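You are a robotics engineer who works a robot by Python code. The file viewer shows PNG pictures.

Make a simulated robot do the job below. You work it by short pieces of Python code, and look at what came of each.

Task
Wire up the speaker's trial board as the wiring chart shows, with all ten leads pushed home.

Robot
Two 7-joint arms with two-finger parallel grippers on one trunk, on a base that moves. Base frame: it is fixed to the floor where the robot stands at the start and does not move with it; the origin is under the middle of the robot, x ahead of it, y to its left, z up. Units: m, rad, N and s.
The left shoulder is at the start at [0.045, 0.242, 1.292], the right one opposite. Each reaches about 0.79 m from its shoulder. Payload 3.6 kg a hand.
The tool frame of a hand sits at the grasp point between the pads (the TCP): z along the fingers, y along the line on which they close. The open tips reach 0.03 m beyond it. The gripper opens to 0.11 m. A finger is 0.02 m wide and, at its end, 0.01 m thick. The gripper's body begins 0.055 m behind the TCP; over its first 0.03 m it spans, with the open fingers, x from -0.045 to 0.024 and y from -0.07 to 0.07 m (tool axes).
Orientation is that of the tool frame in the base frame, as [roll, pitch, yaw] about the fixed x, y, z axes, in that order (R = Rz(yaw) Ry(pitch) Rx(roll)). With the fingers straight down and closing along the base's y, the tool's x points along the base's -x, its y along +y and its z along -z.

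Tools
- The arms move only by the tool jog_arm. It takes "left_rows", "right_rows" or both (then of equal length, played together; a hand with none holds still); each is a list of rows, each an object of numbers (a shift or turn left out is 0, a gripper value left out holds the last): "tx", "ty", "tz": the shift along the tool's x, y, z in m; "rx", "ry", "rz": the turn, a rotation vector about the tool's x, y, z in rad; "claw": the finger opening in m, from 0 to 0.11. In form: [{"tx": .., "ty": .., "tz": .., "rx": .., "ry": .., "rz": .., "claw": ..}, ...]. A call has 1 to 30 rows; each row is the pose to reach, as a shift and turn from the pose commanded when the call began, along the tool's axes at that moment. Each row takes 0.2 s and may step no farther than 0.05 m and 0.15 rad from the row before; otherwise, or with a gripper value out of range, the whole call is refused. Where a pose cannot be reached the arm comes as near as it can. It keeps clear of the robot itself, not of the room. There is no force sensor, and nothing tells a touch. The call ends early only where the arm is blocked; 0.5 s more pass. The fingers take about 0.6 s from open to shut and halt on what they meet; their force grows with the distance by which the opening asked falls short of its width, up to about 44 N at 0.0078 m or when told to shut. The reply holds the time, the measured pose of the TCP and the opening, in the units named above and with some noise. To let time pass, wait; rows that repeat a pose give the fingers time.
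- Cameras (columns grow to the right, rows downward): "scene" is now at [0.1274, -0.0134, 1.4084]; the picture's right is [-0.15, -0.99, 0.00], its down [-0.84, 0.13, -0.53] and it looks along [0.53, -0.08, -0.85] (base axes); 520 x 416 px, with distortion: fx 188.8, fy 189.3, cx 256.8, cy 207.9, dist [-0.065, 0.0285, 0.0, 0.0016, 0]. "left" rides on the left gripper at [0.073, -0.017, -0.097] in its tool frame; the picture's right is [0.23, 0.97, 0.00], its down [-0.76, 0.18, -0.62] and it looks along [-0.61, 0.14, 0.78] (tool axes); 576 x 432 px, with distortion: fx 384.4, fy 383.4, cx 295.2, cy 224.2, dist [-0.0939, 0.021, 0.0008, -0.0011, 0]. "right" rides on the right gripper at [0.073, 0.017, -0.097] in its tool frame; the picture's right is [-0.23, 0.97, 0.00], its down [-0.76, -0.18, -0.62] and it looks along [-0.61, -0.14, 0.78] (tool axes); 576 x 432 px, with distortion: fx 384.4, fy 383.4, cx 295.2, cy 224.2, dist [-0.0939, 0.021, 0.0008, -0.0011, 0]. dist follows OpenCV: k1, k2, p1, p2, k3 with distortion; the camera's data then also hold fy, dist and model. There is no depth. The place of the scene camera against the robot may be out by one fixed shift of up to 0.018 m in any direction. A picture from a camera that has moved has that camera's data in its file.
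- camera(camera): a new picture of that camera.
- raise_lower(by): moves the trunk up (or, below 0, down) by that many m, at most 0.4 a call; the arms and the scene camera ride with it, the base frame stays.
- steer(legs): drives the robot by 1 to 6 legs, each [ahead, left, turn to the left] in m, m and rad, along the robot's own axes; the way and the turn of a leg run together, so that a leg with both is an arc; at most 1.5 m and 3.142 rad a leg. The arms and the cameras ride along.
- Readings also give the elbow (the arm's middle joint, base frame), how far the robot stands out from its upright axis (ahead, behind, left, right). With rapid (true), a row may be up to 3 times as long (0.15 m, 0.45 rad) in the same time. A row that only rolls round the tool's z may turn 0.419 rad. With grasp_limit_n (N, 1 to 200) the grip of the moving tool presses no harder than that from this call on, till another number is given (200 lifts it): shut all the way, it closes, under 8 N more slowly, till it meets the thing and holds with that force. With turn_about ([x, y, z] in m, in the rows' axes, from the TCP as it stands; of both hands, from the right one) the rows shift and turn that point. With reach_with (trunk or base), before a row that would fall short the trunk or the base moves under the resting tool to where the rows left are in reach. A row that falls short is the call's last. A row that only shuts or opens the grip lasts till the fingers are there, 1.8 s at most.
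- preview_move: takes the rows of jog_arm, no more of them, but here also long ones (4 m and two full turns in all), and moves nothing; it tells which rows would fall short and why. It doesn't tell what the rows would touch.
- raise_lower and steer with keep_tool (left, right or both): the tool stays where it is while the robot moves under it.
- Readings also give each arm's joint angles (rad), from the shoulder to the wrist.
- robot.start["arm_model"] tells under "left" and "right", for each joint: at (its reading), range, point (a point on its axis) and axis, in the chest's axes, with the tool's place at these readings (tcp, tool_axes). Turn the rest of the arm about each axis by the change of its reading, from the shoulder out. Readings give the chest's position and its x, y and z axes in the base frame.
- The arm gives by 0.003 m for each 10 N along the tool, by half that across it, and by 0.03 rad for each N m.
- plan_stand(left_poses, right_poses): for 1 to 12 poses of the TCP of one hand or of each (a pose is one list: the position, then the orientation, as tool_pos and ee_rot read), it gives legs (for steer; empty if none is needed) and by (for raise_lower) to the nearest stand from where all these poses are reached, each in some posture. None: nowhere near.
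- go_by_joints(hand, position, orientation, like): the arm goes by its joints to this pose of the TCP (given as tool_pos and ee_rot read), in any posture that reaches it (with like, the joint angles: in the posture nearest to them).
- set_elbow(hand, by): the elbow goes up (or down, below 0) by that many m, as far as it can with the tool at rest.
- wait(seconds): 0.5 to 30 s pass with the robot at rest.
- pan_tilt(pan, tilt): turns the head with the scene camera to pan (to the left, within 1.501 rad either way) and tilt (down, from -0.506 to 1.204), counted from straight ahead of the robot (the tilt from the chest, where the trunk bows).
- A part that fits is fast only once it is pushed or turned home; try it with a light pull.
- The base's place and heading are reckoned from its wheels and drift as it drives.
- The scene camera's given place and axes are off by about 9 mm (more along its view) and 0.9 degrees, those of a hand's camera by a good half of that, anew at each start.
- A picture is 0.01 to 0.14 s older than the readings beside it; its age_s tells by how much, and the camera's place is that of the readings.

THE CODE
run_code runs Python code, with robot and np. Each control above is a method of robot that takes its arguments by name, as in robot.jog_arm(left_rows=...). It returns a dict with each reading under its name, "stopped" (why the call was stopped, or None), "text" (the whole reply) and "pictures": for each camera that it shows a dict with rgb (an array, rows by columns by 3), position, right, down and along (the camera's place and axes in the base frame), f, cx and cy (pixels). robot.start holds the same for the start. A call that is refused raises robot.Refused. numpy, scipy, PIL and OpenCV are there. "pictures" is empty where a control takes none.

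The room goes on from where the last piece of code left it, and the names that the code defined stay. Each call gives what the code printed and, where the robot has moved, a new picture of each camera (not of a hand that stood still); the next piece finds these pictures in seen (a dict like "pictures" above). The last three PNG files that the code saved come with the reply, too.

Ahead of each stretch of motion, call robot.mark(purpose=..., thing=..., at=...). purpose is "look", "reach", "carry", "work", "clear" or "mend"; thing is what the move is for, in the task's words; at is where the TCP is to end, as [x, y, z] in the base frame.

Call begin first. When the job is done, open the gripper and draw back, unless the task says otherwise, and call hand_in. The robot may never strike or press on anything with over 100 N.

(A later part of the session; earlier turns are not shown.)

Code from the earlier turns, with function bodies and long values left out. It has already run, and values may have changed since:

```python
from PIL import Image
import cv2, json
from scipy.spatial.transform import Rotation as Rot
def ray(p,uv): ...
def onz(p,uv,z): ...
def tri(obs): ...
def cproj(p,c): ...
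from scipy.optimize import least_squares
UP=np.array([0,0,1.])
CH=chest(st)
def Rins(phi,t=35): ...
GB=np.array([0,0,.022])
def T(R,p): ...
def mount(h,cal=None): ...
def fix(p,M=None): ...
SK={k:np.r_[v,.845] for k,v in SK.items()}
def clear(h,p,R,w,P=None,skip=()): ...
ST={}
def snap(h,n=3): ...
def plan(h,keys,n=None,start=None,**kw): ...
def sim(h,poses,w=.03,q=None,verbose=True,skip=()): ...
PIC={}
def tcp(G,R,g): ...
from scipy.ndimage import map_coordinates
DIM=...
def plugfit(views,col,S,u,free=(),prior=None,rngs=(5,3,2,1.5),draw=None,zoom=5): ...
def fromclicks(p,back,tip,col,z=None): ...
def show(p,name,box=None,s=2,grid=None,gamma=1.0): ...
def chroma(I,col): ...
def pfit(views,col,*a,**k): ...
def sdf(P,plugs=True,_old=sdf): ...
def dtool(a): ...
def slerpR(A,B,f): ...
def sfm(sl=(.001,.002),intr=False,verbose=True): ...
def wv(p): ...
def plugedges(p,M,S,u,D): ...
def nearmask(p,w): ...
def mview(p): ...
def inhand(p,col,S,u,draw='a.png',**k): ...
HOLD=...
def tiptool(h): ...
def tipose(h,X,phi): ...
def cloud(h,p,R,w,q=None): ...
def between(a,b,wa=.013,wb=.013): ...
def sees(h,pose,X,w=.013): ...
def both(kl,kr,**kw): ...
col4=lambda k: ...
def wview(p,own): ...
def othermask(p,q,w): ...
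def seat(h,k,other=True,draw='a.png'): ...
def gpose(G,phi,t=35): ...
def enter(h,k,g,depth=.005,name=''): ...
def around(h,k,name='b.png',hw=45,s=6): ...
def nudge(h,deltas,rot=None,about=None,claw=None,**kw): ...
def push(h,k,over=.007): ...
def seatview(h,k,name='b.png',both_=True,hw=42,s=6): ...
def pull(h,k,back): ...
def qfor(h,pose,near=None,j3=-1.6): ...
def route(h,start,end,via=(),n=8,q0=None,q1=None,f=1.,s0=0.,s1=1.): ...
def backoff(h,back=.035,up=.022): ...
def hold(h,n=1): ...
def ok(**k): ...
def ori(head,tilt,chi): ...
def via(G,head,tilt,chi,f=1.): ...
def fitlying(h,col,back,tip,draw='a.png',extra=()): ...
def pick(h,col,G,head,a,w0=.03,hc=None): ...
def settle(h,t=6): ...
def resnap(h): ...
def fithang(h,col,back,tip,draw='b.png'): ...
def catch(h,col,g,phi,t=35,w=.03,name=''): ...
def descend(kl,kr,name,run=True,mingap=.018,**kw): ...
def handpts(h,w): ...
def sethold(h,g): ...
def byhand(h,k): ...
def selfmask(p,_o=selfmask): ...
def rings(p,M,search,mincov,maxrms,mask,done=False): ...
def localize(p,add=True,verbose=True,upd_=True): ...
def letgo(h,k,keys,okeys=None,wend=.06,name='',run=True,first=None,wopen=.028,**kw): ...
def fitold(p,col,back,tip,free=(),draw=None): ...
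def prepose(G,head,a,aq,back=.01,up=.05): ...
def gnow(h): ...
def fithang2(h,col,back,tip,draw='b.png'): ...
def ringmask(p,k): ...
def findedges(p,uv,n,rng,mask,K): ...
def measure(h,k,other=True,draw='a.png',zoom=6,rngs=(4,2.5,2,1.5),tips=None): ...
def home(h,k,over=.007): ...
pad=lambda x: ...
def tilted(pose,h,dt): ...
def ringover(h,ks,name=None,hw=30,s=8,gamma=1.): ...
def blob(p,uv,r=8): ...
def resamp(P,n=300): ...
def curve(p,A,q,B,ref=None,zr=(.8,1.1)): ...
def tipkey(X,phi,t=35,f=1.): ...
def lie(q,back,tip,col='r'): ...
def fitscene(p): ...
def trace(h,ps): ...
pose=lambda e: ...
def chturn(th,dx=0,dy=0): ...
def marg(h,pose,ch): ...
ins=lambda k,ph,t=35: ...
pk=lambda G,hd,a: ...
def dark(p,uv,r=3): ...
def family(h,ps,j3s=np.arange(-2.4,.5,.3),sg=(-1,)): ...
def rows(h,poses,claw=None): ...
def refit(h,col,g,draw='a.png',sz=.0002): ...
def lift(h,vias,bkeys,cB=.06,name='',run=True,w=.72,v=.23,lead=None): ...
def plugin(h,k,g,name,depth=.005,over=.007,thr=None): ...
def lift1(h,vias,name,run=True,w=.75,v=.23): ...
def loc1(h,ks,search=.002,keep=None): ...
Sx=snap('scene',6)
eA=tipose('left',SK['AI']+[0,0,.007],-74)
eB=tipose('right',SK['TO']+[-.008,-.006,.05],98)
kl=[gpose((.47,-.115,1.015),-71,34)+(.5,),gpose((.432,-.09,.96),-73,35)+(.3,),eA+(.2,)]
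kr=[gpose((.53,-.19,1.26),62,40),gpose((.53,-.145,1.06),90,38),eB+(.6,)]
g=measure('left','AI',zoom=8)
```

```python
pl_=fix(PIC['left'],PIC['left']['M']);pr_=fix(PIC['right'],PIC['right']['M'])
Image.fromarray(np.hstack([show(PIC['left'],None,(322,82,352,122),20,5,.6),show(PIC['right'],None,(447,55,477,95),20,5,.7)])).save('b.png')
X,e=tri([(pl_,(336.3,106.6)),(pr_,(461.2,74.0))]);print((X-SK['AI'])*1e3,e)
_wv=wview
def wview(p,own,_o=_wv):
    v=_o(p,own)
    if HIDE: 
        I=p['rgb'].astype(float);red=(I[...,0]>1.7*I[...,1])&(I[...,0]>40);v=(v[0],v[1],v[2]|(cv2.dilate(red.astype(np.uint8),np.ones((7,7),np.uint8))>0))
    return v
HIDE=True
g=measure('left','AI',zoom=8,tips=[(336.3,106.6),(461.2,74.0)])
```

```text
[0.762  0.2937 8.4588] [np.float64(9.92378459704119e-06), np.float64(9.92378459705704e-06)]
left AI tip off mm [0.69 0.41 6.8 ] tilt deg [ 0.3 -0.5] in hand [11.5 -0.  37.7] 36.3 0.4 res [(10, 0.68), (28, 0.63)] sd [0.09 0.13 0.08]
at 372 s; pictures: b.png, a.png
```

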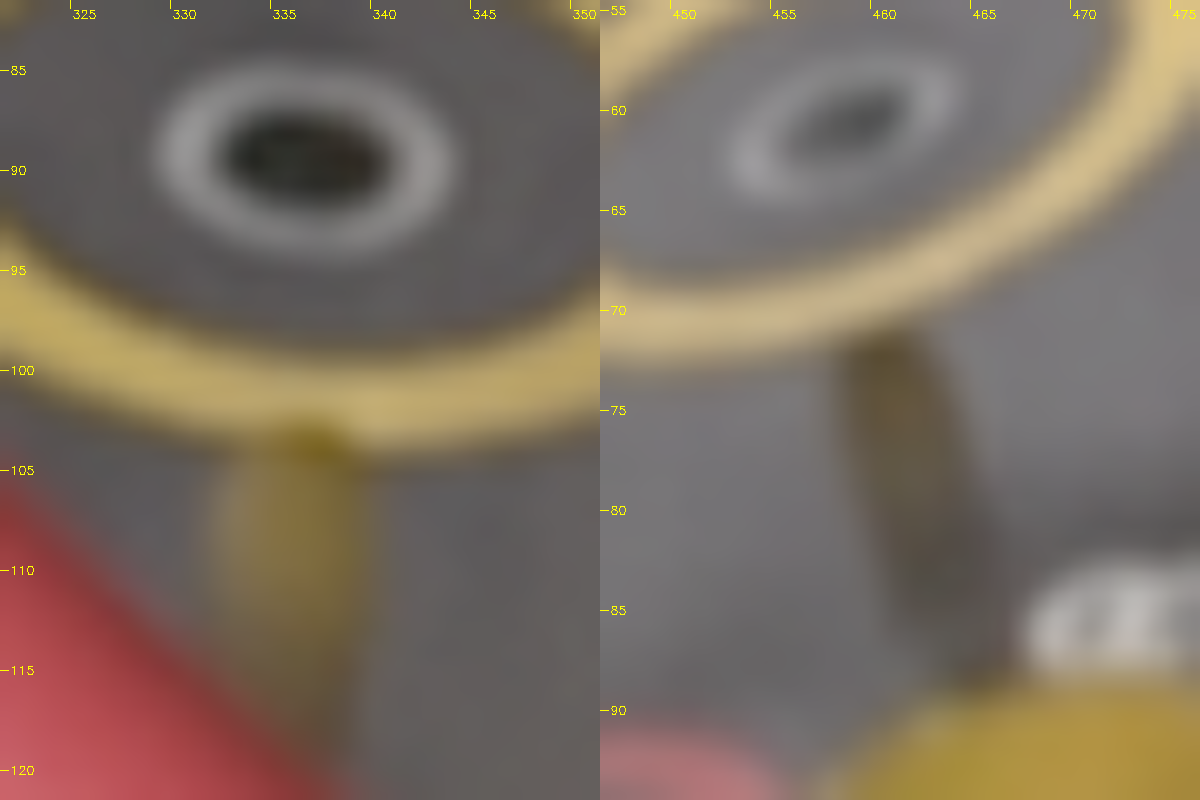

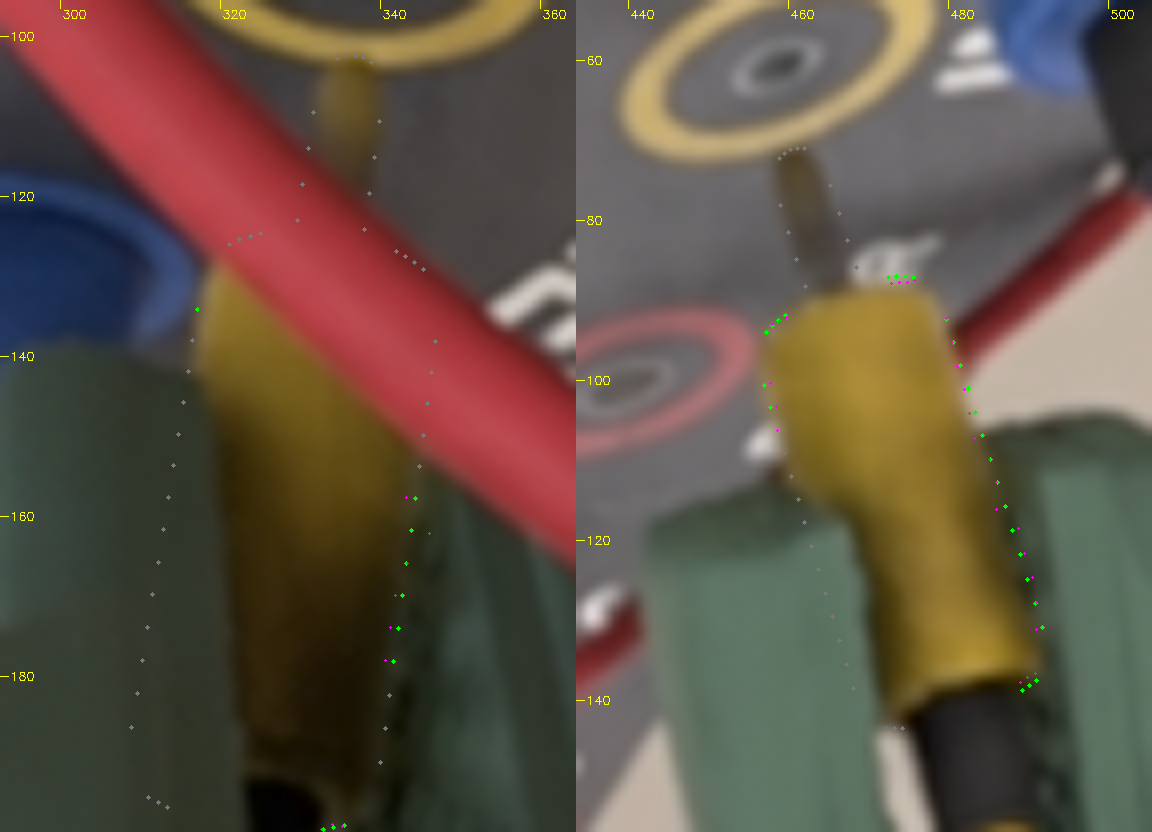

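```python
HIDE=False
plugin('left','AI',g,'yellow plug into amplifier IN',depth=.004,thr=.0025)
```

```text
["left joints allow a turn about the tool's z of: [2.967, -3.142]"]
left t 373.9 moved [ -0.84  -0.43 -10.14] asked [ -0.69  -0.41 -10.8 ] rot [-2.4 -4.6 -0.3] w 0.0103 rings 4
tip by hand [-0.01 -0.16 -3.29]
depth -3.3 slip 2.4
CHECK
at 374 s; pictures: scene, left, b.png
```

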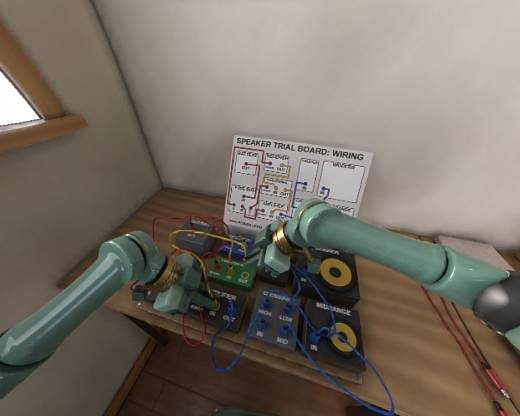

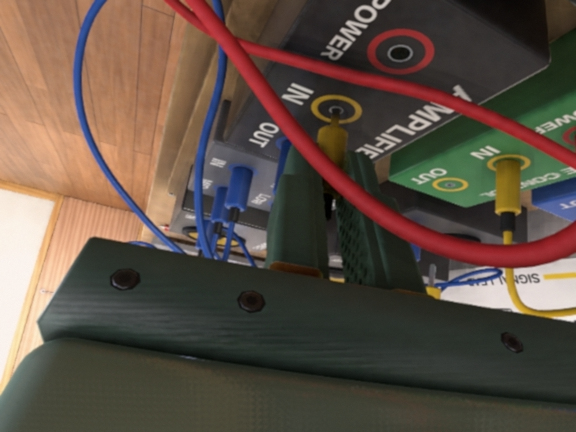

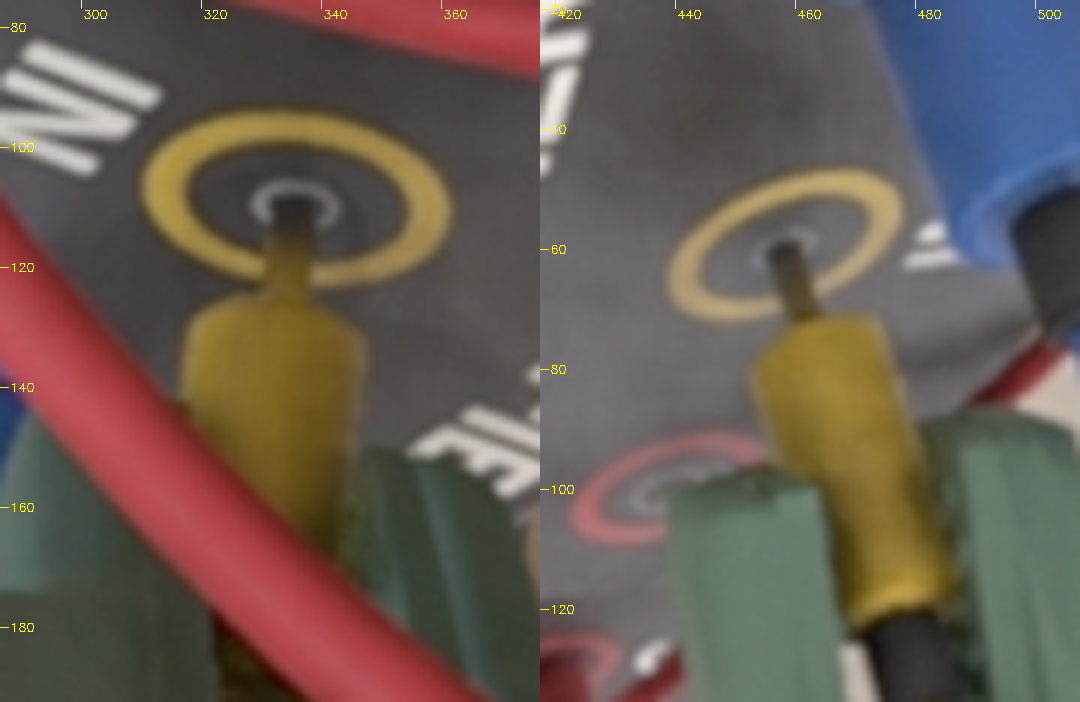

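```python
home('left','AI',.007)
```

```text
["left joints allow a turn about the tool's z of: [2.967, -3.142]"]
left t 375.0 moved [  0.01  -0.01 -11.28] asked [  0.     0.   -17.71] rot [-11.2  -8.2   0.4] w 0.0103 rings 3
shoulder by hand [ 0.26 -0.41 -0.38]
NOT HOME?
at 375 s; pictures: scene, left, b.png
```

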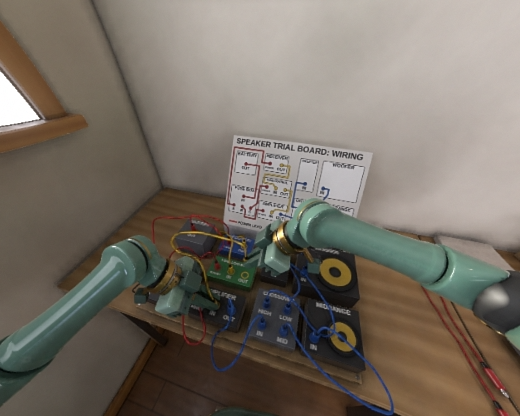

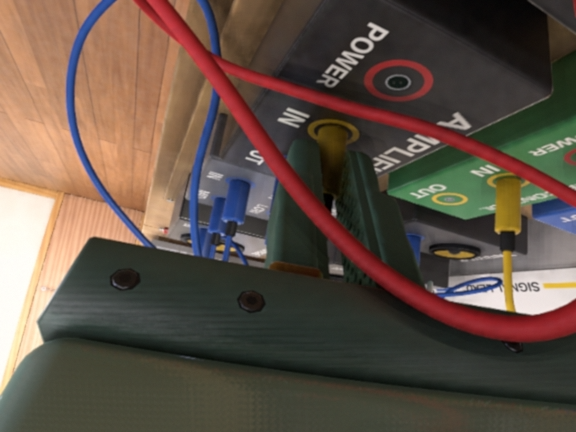

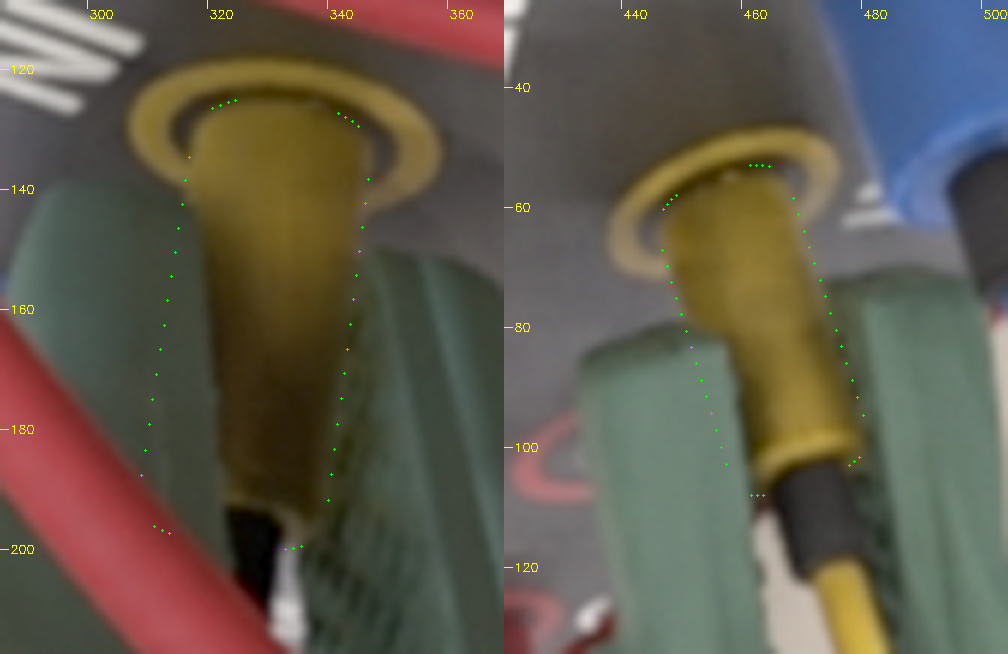

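```python
bR=snap('right',6);bL=snap('left',4)
nudge('left',[-UP*.0035,-UP*.0035,UP*.003,UP*.008]);print(byhand('left','AI')*1e3)
PIC['right']=snap('right',6);localize(PIC['right'],add=False)
a=show(bR,None,(430,40,490,125),8,10,.7);b=show(PIC['right'],None,(430,40,490,125),8,10,.7);Image.fromarray(np.hstack([a,b])).save('b.png')
def shift(A,B,box):
    x0,y0,x1,y1=box;a=A['rgb'][y0:y1,x0:x1].astype(np.float32).mean(2);I=B['rgb'].astype(np.float32).mean(2);yy,xx=np.mgrid[y0:y1,x0:x1]
    def f(d): b=map_coordinates(I,[yy+d[1],xx+d[0]],order=3,prefilter=False);a2=map_coordinates(A['rgb'].astype(np.float32).mean(2),[yy*1.,xx*1.],order=3,prefilter=False);return ((b-b.mean())/b.std()-(a2-a2.mean())/a2.std()).ravel()
    return least_squares(f,[.01,.01],diff_step=.05,x_scale=1,method='lm').x.round(2) if False else __import__('scipy.optimize').optimize.minimize(lambda d:(f(d)**2).sum(),[0,0],method='Nelder-Mead',options=dict(xatol=.01,initial_simplex=[[0,0],[.8,0],[0,.8]])).x.round(2)
print('ring',shift(bR,PIC['right'],(436,44,478,56)),'plug back',shift(bR,PIC['right'],(462,94,479,110)),'boot',shift(bR,PIC['right'],(468,112,482,126)))
```

```text
["left joints allow a turn about the tool's z of: [2.967, -3.142]"]
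left t 376.0 moved [-0.11 -1.59  1.55] asked [0. 0. 8.] rot [7.6 8.  1.2] w 0.0103 rings 3
[ 0.0262 -0.1368 -0.1608]
right loc ['FIN', 'TI', 'TO', 'RP', 'RO'] [ 0.1 -1.2 -0.  -1.1  0.9 -2. ] px [0.43 0.18 0.05 0.04 0.08]
ring [ 1.87 -0.06] plug back [ 1.61 -0.54] boot [ 1.54 -0.12]
at 376 s; pictures: scene, b.png
```

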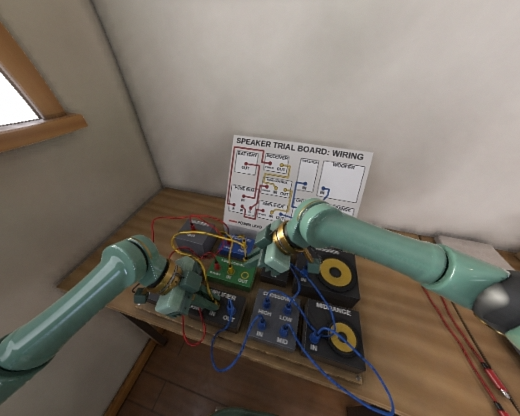

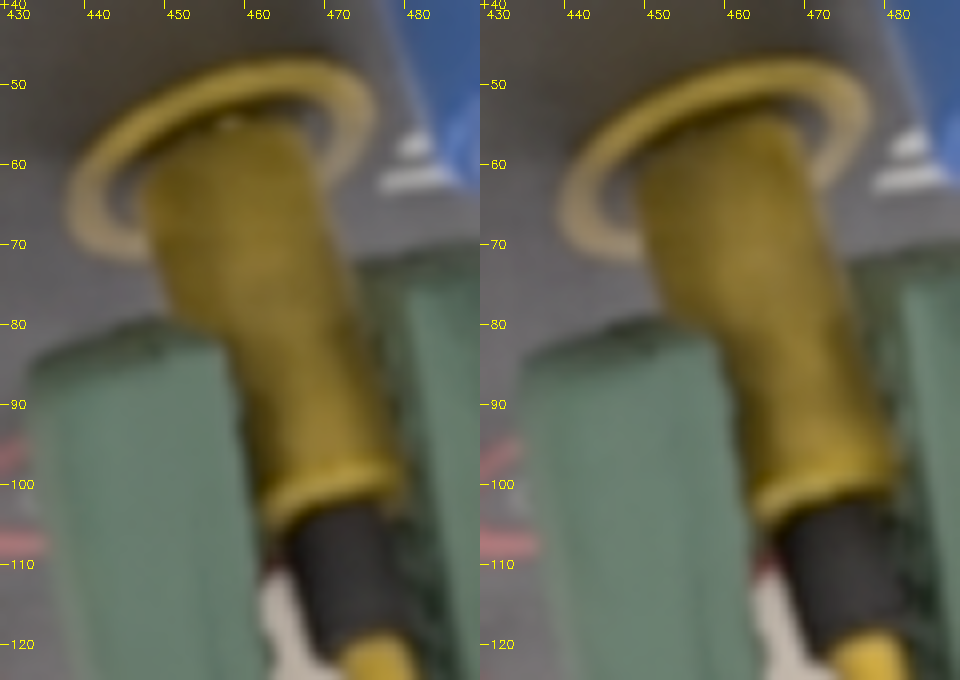

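```python
eB=tipose('right',SK['TO']+[0,0,.007],92)
vw=gpose((.455,-.055,.975),-70)
print(sees('left',vw,col4('TO'),.055),sees('right',eB,col4('TO')))
keys=[(ST['left']['p']+[-.006,.022,.04],ST['left']['R'],.6),gpose((.43,-.055,.95),-73),vw+(.8,)]
r=letgo('left','AI',keys,[eB+(.5,)],name='yellow plug to tone control OUT',wopen=.024,wend=.055)
if r:
    g=measure('right','TO',zoom=8)
    Image.fromarray(np.hstack([ringover('right',['TO']),ringover('left',['TO'])])).save('b.png')
```

```text
[([375, 77], 'ok'), ([374, 90], 'ok'), ([370, 135], 'ok'), ([366, 174], 'ok')] [([279, 95], 'ok'), ([282, 120], 'hid'), ([296, 208], 'hid'), ([307, 287], 'hid')]
right n 11 err 0.0001 dq 0.04 margin 0.68 q [ 1.15  0.42 -1.35  1.79  1.47 -1.16  0.18] el [ 0.49 -0.55  1.04] {'finger': (0.0303, 'T', 10), 'body': (0.04, 'plugTW', 10), 'cam': (0.0317, 'plugWO', 7), 'wrist': (0.0518, 'plugWO', 10), 'arm': (0.0708, 'plugWO', 10)}
left n 10 err 0.0001 dq 0.10 margin 0.21 q [ 0.67  0.81 -0.46  2.26  2.03 -1.89  0.2 ] el [0.21 0.21 1.01] {'finger': (0.0095, 'A', 0), 'body': (0.0424, 'plugFC', 0), 'cam': (0.0539, 'plugFC', 0), 'wrist': (0.0633, 'plugFC', 0), 'arm': (0.0881, 'plugFA', 0)}
hands min gap (0.076, 4) max grip distance 0.142
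left t 378.8 p [ 0.4488 -0.0438  0.9892] err mm [-1.9 -0.6 -3.9] rot mrad [  6.4  16.9 -10.2] w 0.055 q [ 0.69  0.81 -0.48  2.25  2.04 -1.9   0.21] el [0.21 0.21 1.01] rd [ 0.3 -1.1  0.9]
right t 378.8 p [ 0.5309 -0.1459  0.902 ] err mm [-0.1  1.8  1. ] rot mrad [11.3 -3.1  6.1] w 0.0103 q [ 1.15  0.43 -1.34  1.8   1.47 -1.15  0.18] el [ 0.49 -0.55  1.04] rd [-2.9 -0.3 -0.5]
["left joints allow a turn about the tool's z of: [3.665, -2.967]", "right joints allow a turn about the tool's z of: [2.793, -3.142]"]
left loc ['TP', 'TI', 'TO', 'RO', 'CI', 'CH'] [ 1.5 -1.4  1.4 -0.2 -0.2 -0.1] px [0.22 0.04 0.05 0.07 0.2  0.09]
right loc ['FA', 'FB', 'FC', 'FIN', 'AP', 'AI', 'TO', 'RP', 'RO'] [-0.8 -0.5  0.6 -0.1  0.  -1.9] px [0.44 0.54 0.31 0.21 0.03 0.42 0.03 0.13 0.12]
right TO tip off mm [-1.19  1.02  9.3 ] tilt deg [0.2 1.2] in hand [ 4.1  0.4 41.6] 38.0 -0.1 res [(26, 0.35), (29, 0.32)] sd [0.07 0.15 0.07]
at 379 s; pictures: scene, right, left, a.png, b.png
```

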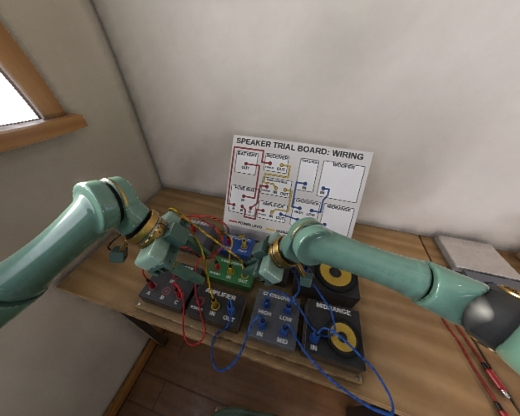

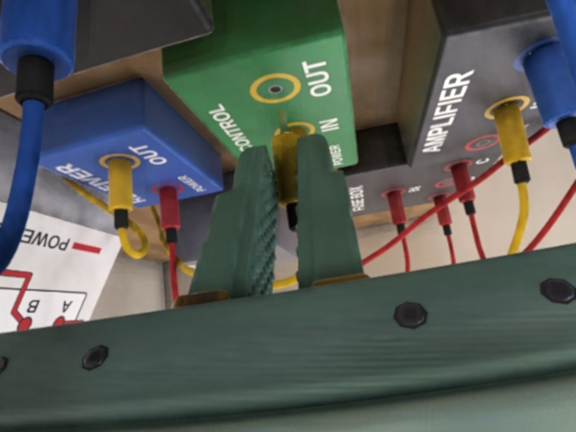

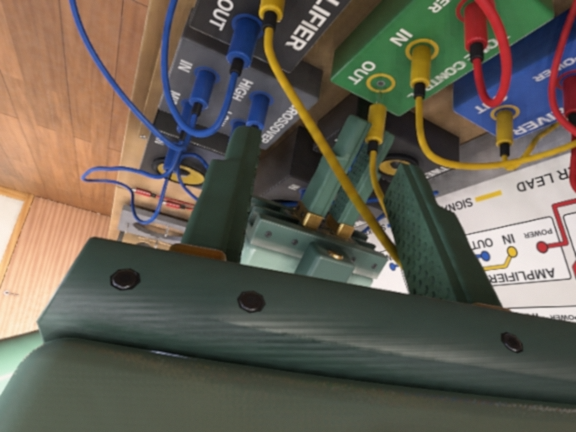

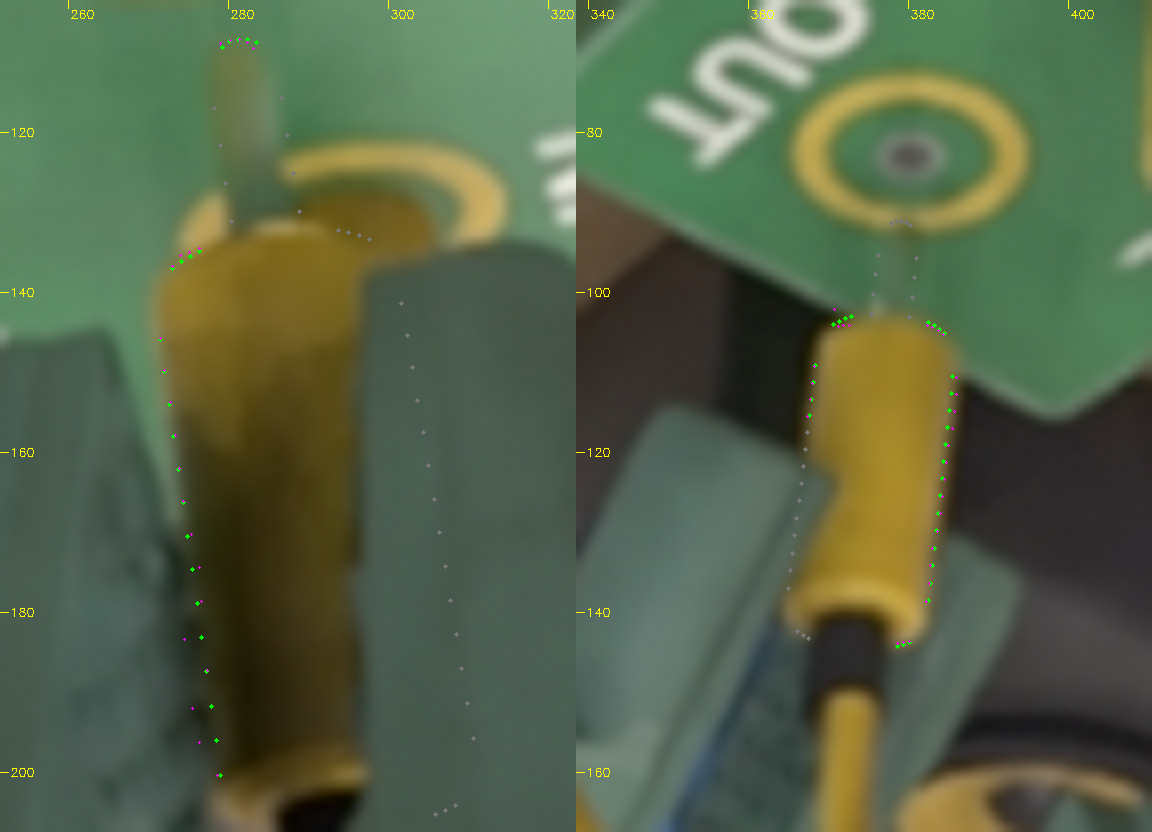

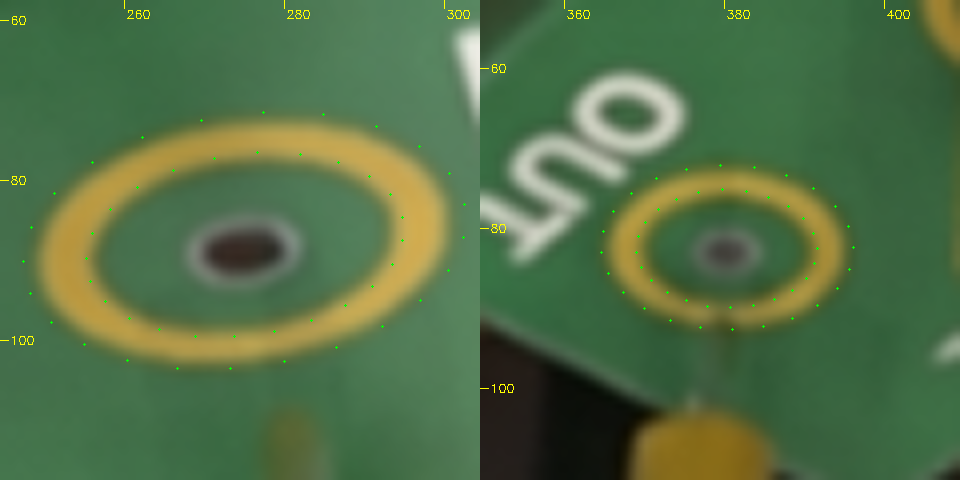

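```python
import inspect
print(g['off'])
plugin('right','TO',g,'yellow plug into tone control OUT',depth=.004,thr=.0025)
```

```text
[-0.0012  0.001   0.0093]
["right joints allow a turn about the tool's z of: [2.793, -3.142]"]
right t 380.0 moved [  1.94   1.1  -10.23] asked [  1.37  -0.04 -12.85] rot [-10.2   5.6   3.5] w 0.0103 rings 9
tip by hand [ 0.38  1.62 -1.15]
depth -1.2 slip 1.6
CHECK
at 382 s; pictures: scene, right, b.png
```

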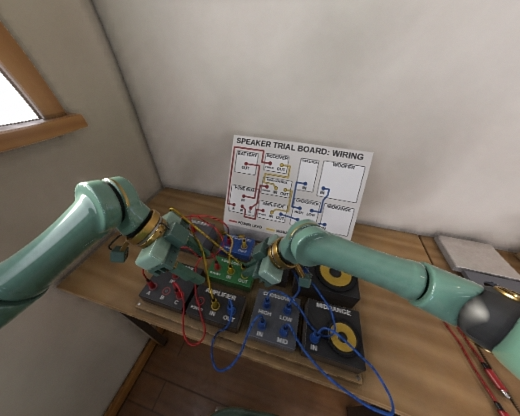

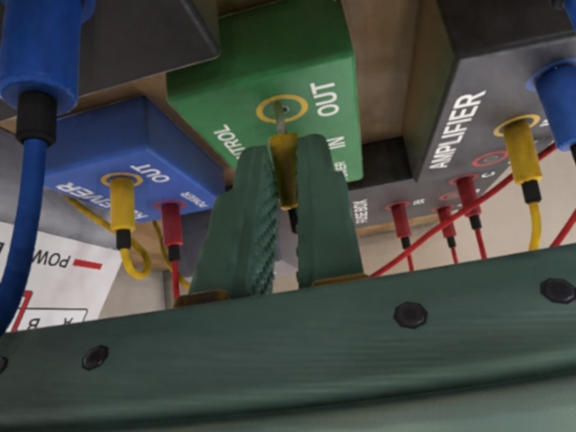

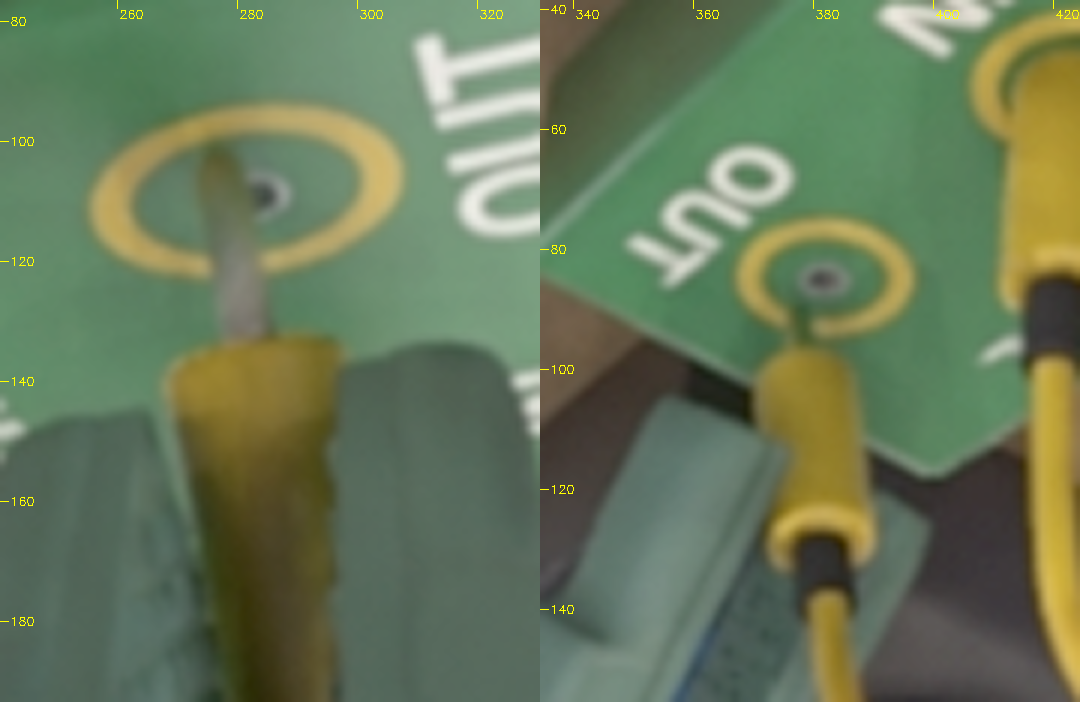

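```python
print(HOLD['right'], DIM)
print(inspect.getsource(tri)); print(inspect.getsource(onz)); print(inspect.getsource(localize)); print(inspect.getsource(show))
pr,pl=PIC['right'],PIC['left']
def pj(p,X): return cproj(p,(np.array(X)-p['M'][:3,3])@p['M'][:3,:3])
print('hole proj',pj(pr,SK['TO']),pj(pl,SK['TO']),pr['nr'],pl['nr'])
Image.fromarray(np.hstack([show(pr,None,(255,85,315,145),10,10,.8),show(pl,None,(350,65,410,125),10,10,.8)])).save('a.png')
Image.fromarray(pl['rgb']).resize((1152,864),Image.LANCZOS).save('b.png')
```

```text
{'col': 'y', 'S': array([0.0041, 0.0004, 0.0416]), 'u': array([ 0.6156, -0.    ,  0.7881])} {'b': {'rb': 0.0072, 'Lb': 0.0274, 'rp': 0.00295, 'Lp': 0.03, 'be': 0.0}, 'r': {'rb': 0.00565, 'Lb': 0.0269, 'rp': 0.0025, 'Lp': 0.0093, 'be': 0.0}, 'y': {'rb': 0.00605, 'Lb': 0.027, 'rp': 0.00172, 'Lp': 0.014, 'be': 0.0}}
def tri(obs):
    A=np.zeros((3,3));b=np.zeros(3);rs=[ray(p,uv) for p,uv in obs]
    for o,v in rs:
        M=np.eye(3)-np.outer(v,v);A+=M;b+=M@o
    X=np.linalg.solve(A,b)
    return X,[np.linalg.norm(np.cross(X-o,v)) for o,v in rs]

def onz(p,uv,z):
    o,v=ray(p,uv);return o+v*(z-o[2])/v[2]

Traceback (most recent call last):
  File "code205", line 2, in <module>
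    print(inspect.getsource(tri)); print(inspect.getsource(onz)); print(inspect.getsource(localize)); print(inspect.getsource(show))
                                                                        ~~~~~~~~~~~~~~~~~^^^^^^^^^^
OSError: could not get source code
at 382 s; pictures: none, as the robot has not moved
```

```python
pr,pl=PIC['right'],PIC['left']
def pj(p,X): return cproj(p,(np.array(X)-p['M'][:3,3])@p['M'][:3,:3])
print('hole proj',pj(pr,SK['TO']),pj(pl,SK['TO']),pr['nr'],pl['nr'])
Image.fromarray(np.hstack([show(pr,None,(255,85,315,145),10,10,.8),show(pl,None,(350,65,410,125),10,10,.8)])).save('a.png')
Image.fromarray(pl['rgb']).resize((1152,864),Image.LANCZOS).save('b.png')
```

```text
hole proj [282.047  109.2351] [382.0057  84.8581] 9 6
at 382 s; pictures: a.png, b.png
```

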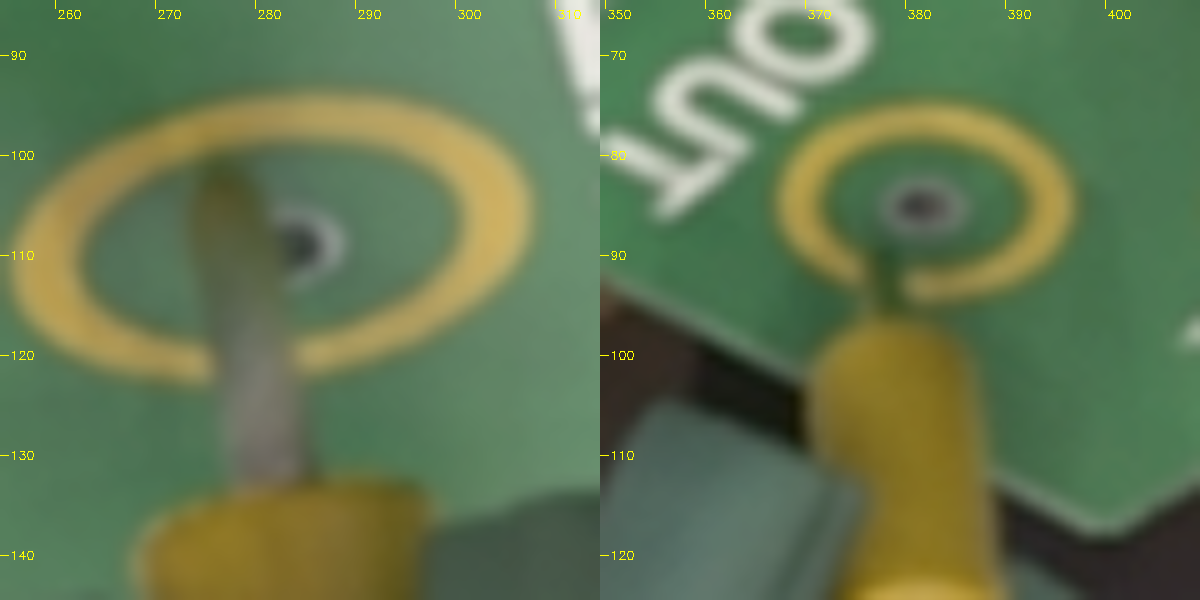

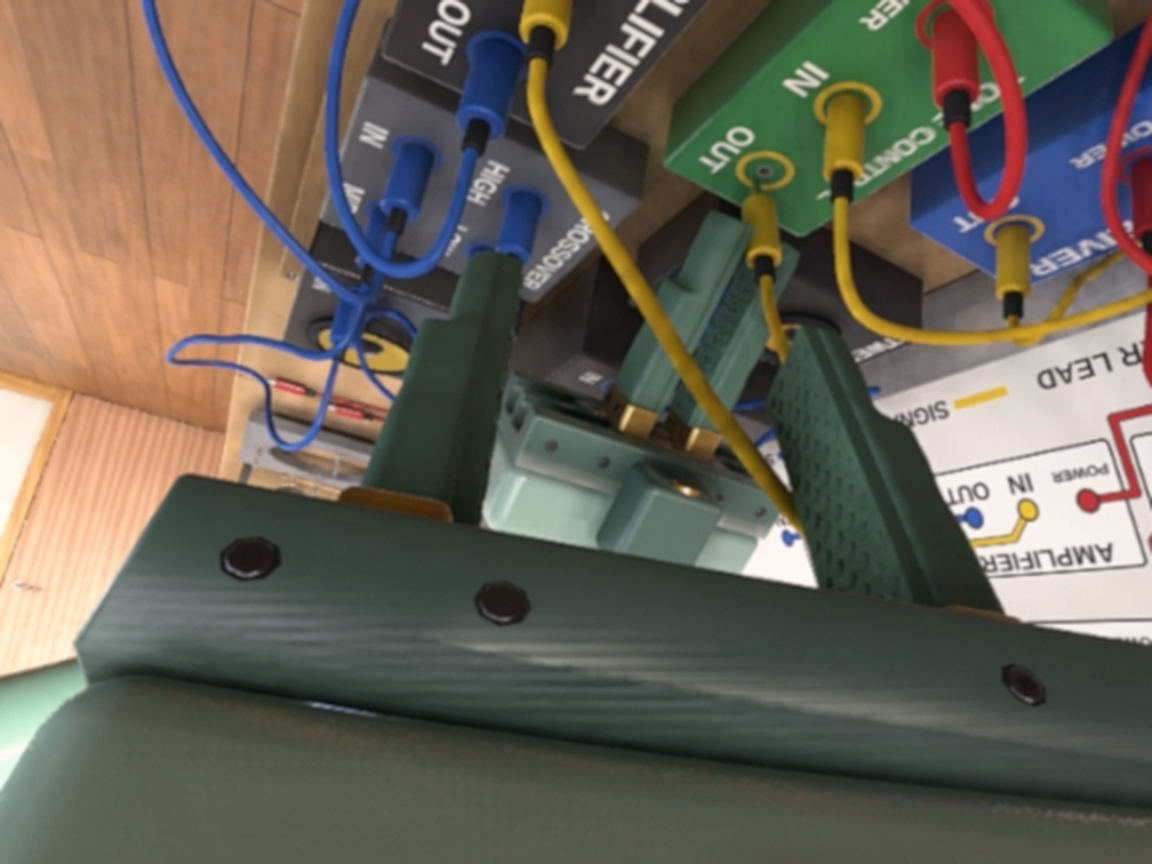

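```python
def ray2(p,uv):
    M=p['M'];K=np.array([[384.4,0,295.2],[0,383.4,224.2],[0,0,1]]);d=np.array([-0.0939,0.021,0.0008,-0.0011,0])
    # invert my own calibrated projection numerically
    x=np.array([(uv[0]-295)/384,(uv[1]-224)/384])
    for i in range(20):
        e=np.array(uv)-cproj(p,np.r_[x,1]);x=x+e/384
    v=M[:3,:3]@np.r_[x,1];return M[:3,3],v/np.linalg.norm(v)
def tri2(obs):
    A=np.zeros((3,3));b=np.zeros(3);rs=[ray2(p,uv) for p,uv in obs]
    for o,v in rs:
        M=np.eye(3)-np.outer(v,v);A+=M;b+=M@o
    X=np.linalg.solve(A,b);return X,[np.linalg.norm(np.cross(X-o,v)) for o,v in rs]
for nm,a,b in [('hole',(282.5,108.7),(381.3,84.6)),('tip',(276.1,103.5),(377.3,90.8)),('sh',(281.2,139),(377.7,101))]:
    X,r=tri2([(pr,a),(pl,b)]);print(nm,((X-SK['TO'])*1e3).round(2),np.round(np.array(r)*1e3,2))
for p,uv in [(pr,(276.1,103.5)),(pl,(377.3,90.8))]:
    o,v=ray2(p,uv);print(((o+v*(SK['TO'][2]+.0017-o[2])/v[2]-SK['TO'])*1e3).round(2))
g2=measure('right','TO',zoom=8,tips=[(276.1,103.5),(377.3,90.8)])
```

```text
hole [-0.34 -0.27 -0.11] [0.12 0.12]
tip [ 1.35 -6.56  0.91] [0.01 0.01]
sh [ 0.87 -2.75 13.65] [1.19 1.19]
[ 1.23 -7.82  1.7 ]
[ 0.73 -5.78  1.7 ]
right TO tip off mm [ 1.12 -6.34 -0.36] tilt deg [  1.3 -13.8] in hand [ 7.3  0.2 38.5] 52.6 -0.8 res [(25, 0.47), (30, 0.38)] sd [0.06 0.1  0.07]
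at 382 s; pictures: a.png
```

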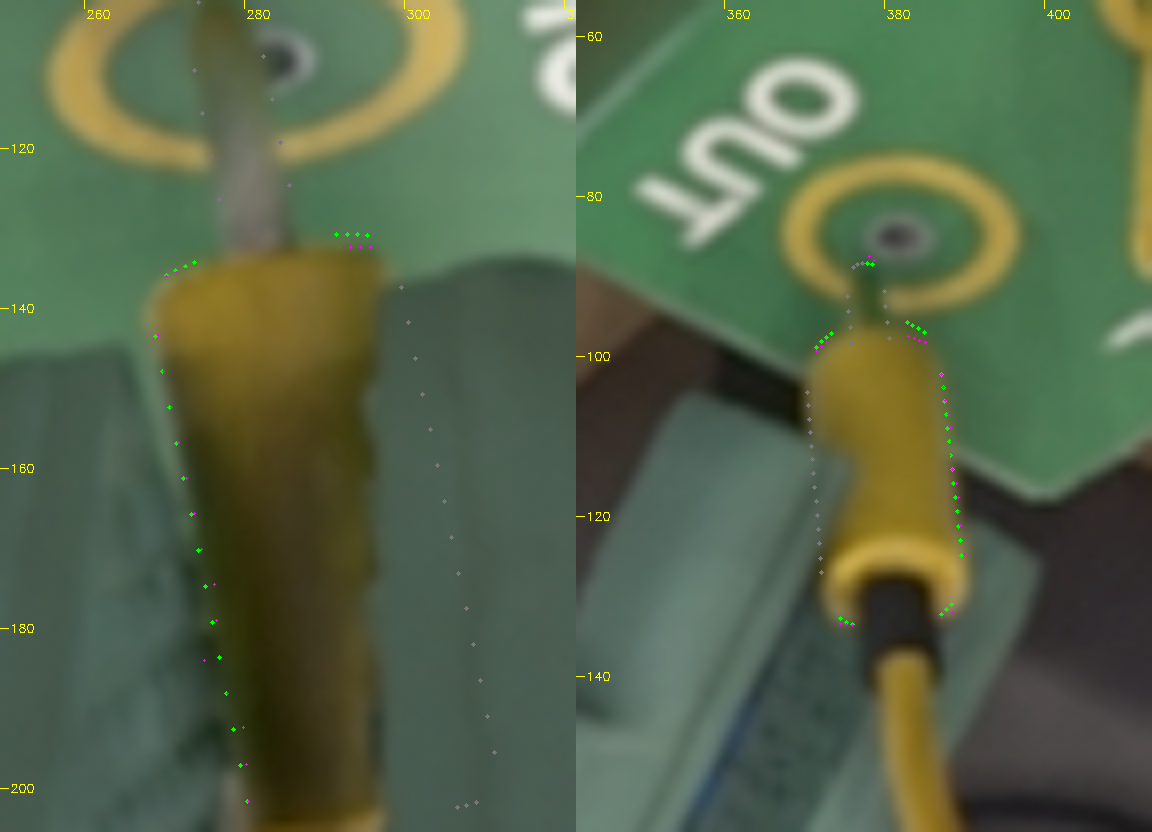

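```python
ps=snap('scene',4)
Image.fromarray(show(ps,None,(100,170,320,340),5,20,.8)).save('a.png')
```

```text
at 384 s; pictures: a.png
```

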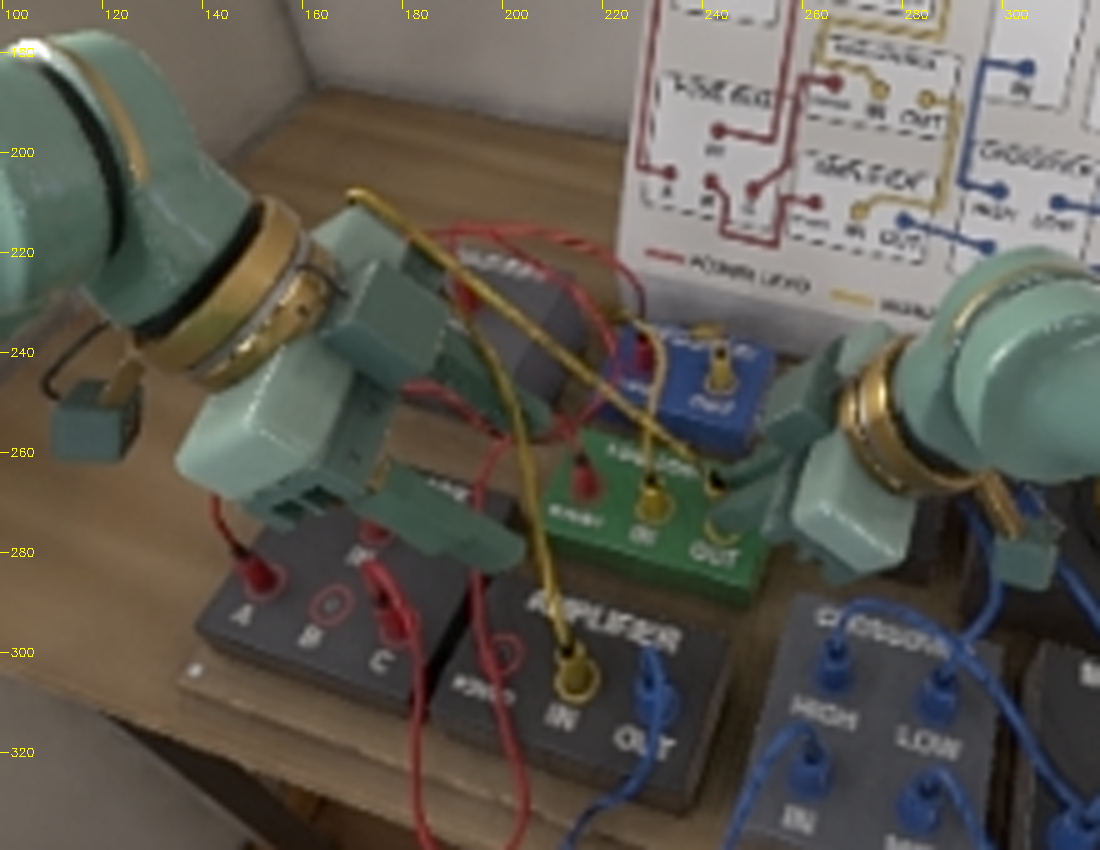

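```python
print(GB)
p0,R0=ST['left']['p'],ST['left']['R']
for uv in [(170,208),(180,216),(190,232),(200,252)]:
    o,v=ray(ps,uv)
    print(uv,[(np.round(R0.T@(o+v*s-p0)*1e3)).tolist() for s in np.arange(.48,.62,.02)])
Image.fromarray(show(ps,None,(140,190,230,270),12,10,.7)).save('a.png')
```

```text
[0.    0.    0.022]
(170, 208) [[35.0, 101.0, -96.0], [48.0, 115.0, -91.0], [62.0, 129.0, -86.0], [75.0, 143.0, -81.0], [89.0, 156.0, -76.0], [102.0, 170.0, -71.0], [116.0, 184.0, -66.0], [129.0, 198.0, -61.0]]
(180, 216) [[29.0, 95.0, -68.0], [43.0, 109.0, -62.0], [56.0, 122.0, -56.0], [69.0, 136.0, -50.0], [82.0, 150.0, -43.0], [96.0, 163.0, -37.0], [109.0, 177.0, -31.0], [122.0, 191.0, -25.0]]
(190, 232) [[30.0, 74.0, -29.0], [43.0, 87.0, -21.0], [56.0, 99.0, -13.0], [69.0, 112.0, -5.0], [83.0, 125.0, 3.0], [96.0, 138.0, 10.0], [109.0, 151.0, 18.0], [122.0, 163.0, 26.0]]
(200, 252) [[30.0, 42.0, 15.0], [44.0, 54.0, 24.0], [57.0, 65.0, 34.0], [70.0, 77.0, 43.0], [83.0, 88.0, 53.0], [97.0, 100.0, 63.0], [110.0, 111.0, 72.0], [123.0, 123.0, 82.0]]
at 384 s; pictures: a.png
```

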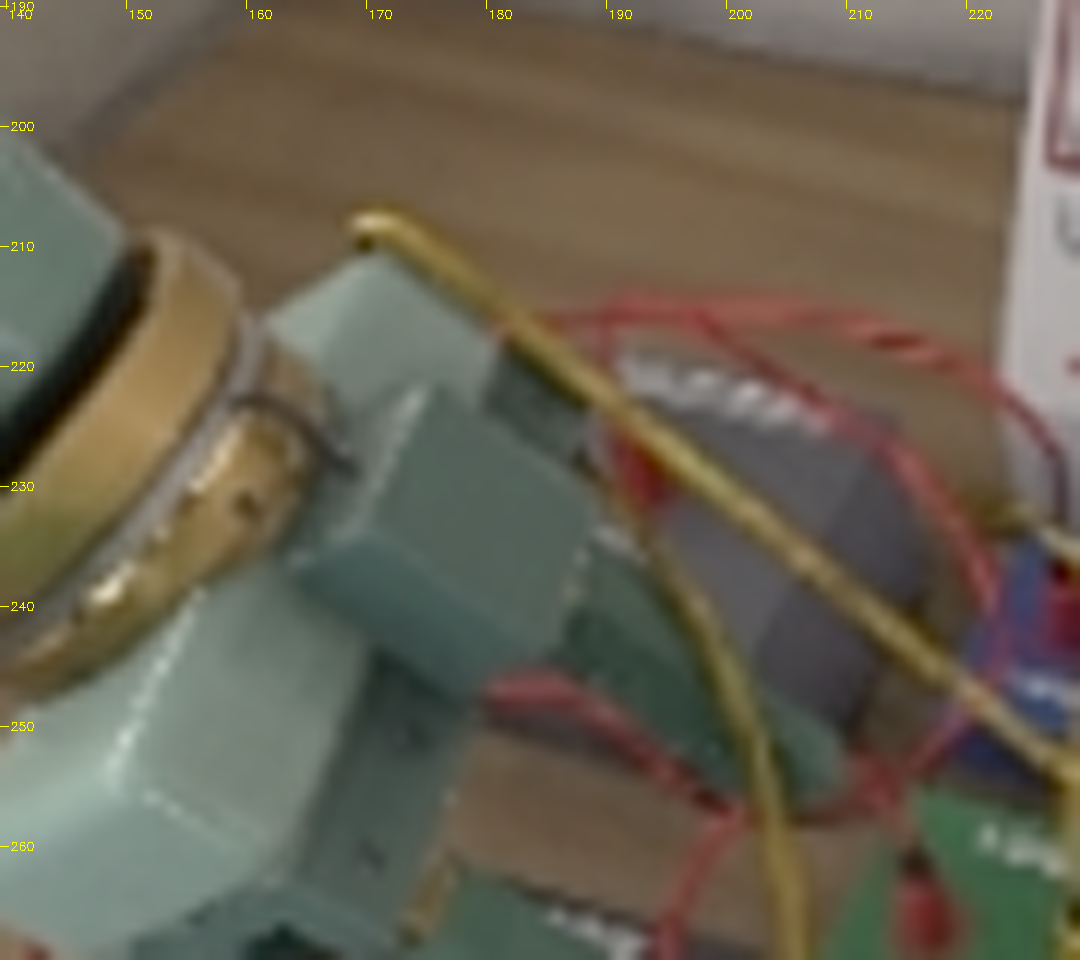

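```python
sethold('right',g2)
print(HOLD['right'])
for ph in (60,70,80,92,100,110,120):
    X=SK['TO']-[0,0,.014]
    P=tipose('right',X,ph);print(ph,marg('right',P,CH),clear('right',*P,.012,None,('plugTO',)))
p0,R0=ST['left']['p'],ST['left']['R']
for G,ph,roll in [((.415,-.075,.975),-80,0),((.415,-.075,.975),-80,-.35),((.41,-.07,.975),-90,-.35),((.40,-.07,.975),-90,-.5),((.42,-.075,.975),-75,-.5)]:
    R=Rins(ph,35)@Rot.from_rotvec([0,0,roll]).as_matrix();p=tcp(G,R,GB)
    a=plan('left',[(p,R)],v=.1,sm=.2);print(G,ph,roll,'corner',(p+R@[0,.064,-.11]).round(3),'was',(p0+R0@[0,.064,-.11]).round(3),'peg',R[:,1].round(2));sim('left',a,w=.055);between(a,hold('right'),.055,.012)
    M=T(R,p)@mount('left');print(cproj(pl,(SK['TO']-M[:3,3])@M[:3,:3]),cproj(pl,(SK['TO']+[0,0,.05]-M[:3,3])@M[:3,:3]))
```

```text
{'col': 'y', 'S': array([0.0073, 0.0002, 0.0385]), 'u': array([ 0.7939, -0.    ,  0.6081])}
60 (0.53, 4) {'finger': (0.0065, 'T'), 'body': (0.009, 'plugCH'), 'cam': (-0.0056, 'plugCM'), 'wrist': (0.019, 'plugCL')}
70 (0.57, 4) {'finger': (0.0065, 'T'), 'body': (0.006, 'plugCH'), 'cam': (-0.0015, 'plugCL'), 'wrist': (0.0184, 'plugCL')}
80 (0.64, 4) {'finger': (0.0065, 'T'), 'body': (0.0031, 'plugCH'), 'cam': (-0.0019, 'plugCL'), 'wrist': (0.0162, 'plugWO')}
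92 (0.76, 4) {'finger': (0.0065, 'T'), 'body': (-0.0012, 'plugTW'), 'cam': (0.0009, 'O'), 'wrist': (-0.0034, 'plugWO')}
100 (0.85, 4) {'finger': (0.0065, 'T'), 'body': (-0.0012, 'plugTW'), 'cam': (-0.0163, 'O'), 'wrist': (-0.0099, 'plugWO')}
110 (0.82, 2) {'finger': (0.0065, 'T'), 'body': (-0.0012, 'plugTW'), 'cam': (-0.0163, 'O'), 'wrist': (-0.0094, 'plugWO')}
120 (0.72, 2) {'finger': (0.0065, 'T'), 'body': (-0.0012, 'plugTW'), 'cam': (-0.0163, 'O'), 'wrist': (0.0009, 'plugWO')}
(0.415, -0.075, 0.975) -80 0 corner [0.465 0.011 1.083] was [0.492 0.035 1.079] peg [0.98 0.17 0.  ]
left n 6 err 0.0000 dq 0.03 margin 0.17 q [ 0.66  0.83 -0.48  2.34  2.11 -1.91  0.14] el [0.2  0.21 1.01] {'finger': (0.0672, 'plugAI', 0), 'body': (0.1348, 'plugFC', 0), 'cam': (0.13, 'plugFA', 0), 'wrist': (0.1653, 'plugFC', 0), 'arm': (0.1339, 'wall', 4)}
hands min gap (0.084, 2) max grip distance 0.163
[462.0004  79.7419] [462.4428 140.0605]
(0.415, -0.075, 0.975) -80 -0.35 corner [0.458 0.028 1.071] was [0.492 0.035 1.079] peg [ 0.88  0.44 -0.2 ]
left n 6 err 0.0001 dq 0.08 margin 0.17 q [ 0.69  0.86 -0.53  2.34  2.1  -1.85  0.46] el [0.2  0.22 1.02] {'finger': (0.067, 'plugAI', 5), 'body': (0.1282, 'plugFC', 5), 'cam': (0.1303, 'plugFA', 0), 'wrist': (0.1654, 'plugFC', 0), 'arm': (0.1266, 'wall', 5)}
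hands min gap (0.088, 0) max grip distance 0.163
[439.4495 125.7607] [426.8376 179.9111]
(0.41, -0.07, 0.975) -90 -0.35 corner [0.47  0.024 1.071] was [0.492 0.035 1.079] peg [ 0.94  0.28 -0.2 ]
left n 6 err 0.0002 dq 0.06 margin 0.24 q [ 0.73  0.86 -0.55  2.28  2.23 -1.92  0.31] el [0.21 0.22 1.03] {'finger': (0.0671, 'plugAI', 5), 'body': (0.1304, 'plugFC', 5), 'cam': (0.1302, 'plugFA', 0), 'wrist': (0.1654, 'plugFC', 0), 'arm': (0.1259, 'wall', 5)}
hands min gap (0.088, 0) max grip distance 0.169
[467.6513 129.5194] [456.8102 185.1013]
(0.4, -0.07, 0.975) -90 -0.5 corner [0.456 0.031 1.066] was [0.492 0.035 1.079] peg [ 0.88  0.39 -0.27]
left n 7 err 0.0001 dq 0.07 margin 0.20 q [ 0.72  0.9  -0.56  2.31  2.22 -1.88  0.45] el [0.2  0.23 1.03] {'finger': (0.065, 'plugAI', 6), 'body': (0.1228, 'plugFC', 6), 'cam': (0.1303, 'plugFA', 0), 'wrist': (0.1654, 'plugFC', 0), 'arm': (0.1192, 'sill', 6)}
hands min gap (0.089, 0) max grip distance 0.176
[459.6063 157.1901] [444.8518 209.0834]
(0.42, -0.075, 0.975) -75 -0.5 corner [0.448 0.037 1.066] was [0.492 0.035 1.079] peg [ 0.75  0.61 -0.27]
left n 7 err 0.0001 dq 0.14 margin 0.15 q [ 0.69  0.88 -0.54  2.36  2.03 -1.8   0.68] el [0.2  0.22 1.02] {'finger': (0.0664, 'plugAI', 6), 'body': (0.1223, 'plugFC', 6), 'cam': (0.1302, 'plugFA', 0), 'wrist': (0.1653, 'plugFC', 0), 'arm': (0.1241, 'wall', 6)}
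hands min gap (0.089, 0) max grip distance 0.160
[410.2    135.9142] [391.9116 186.0832]
at 384 s; pictures: none, as the robot has not moved
```

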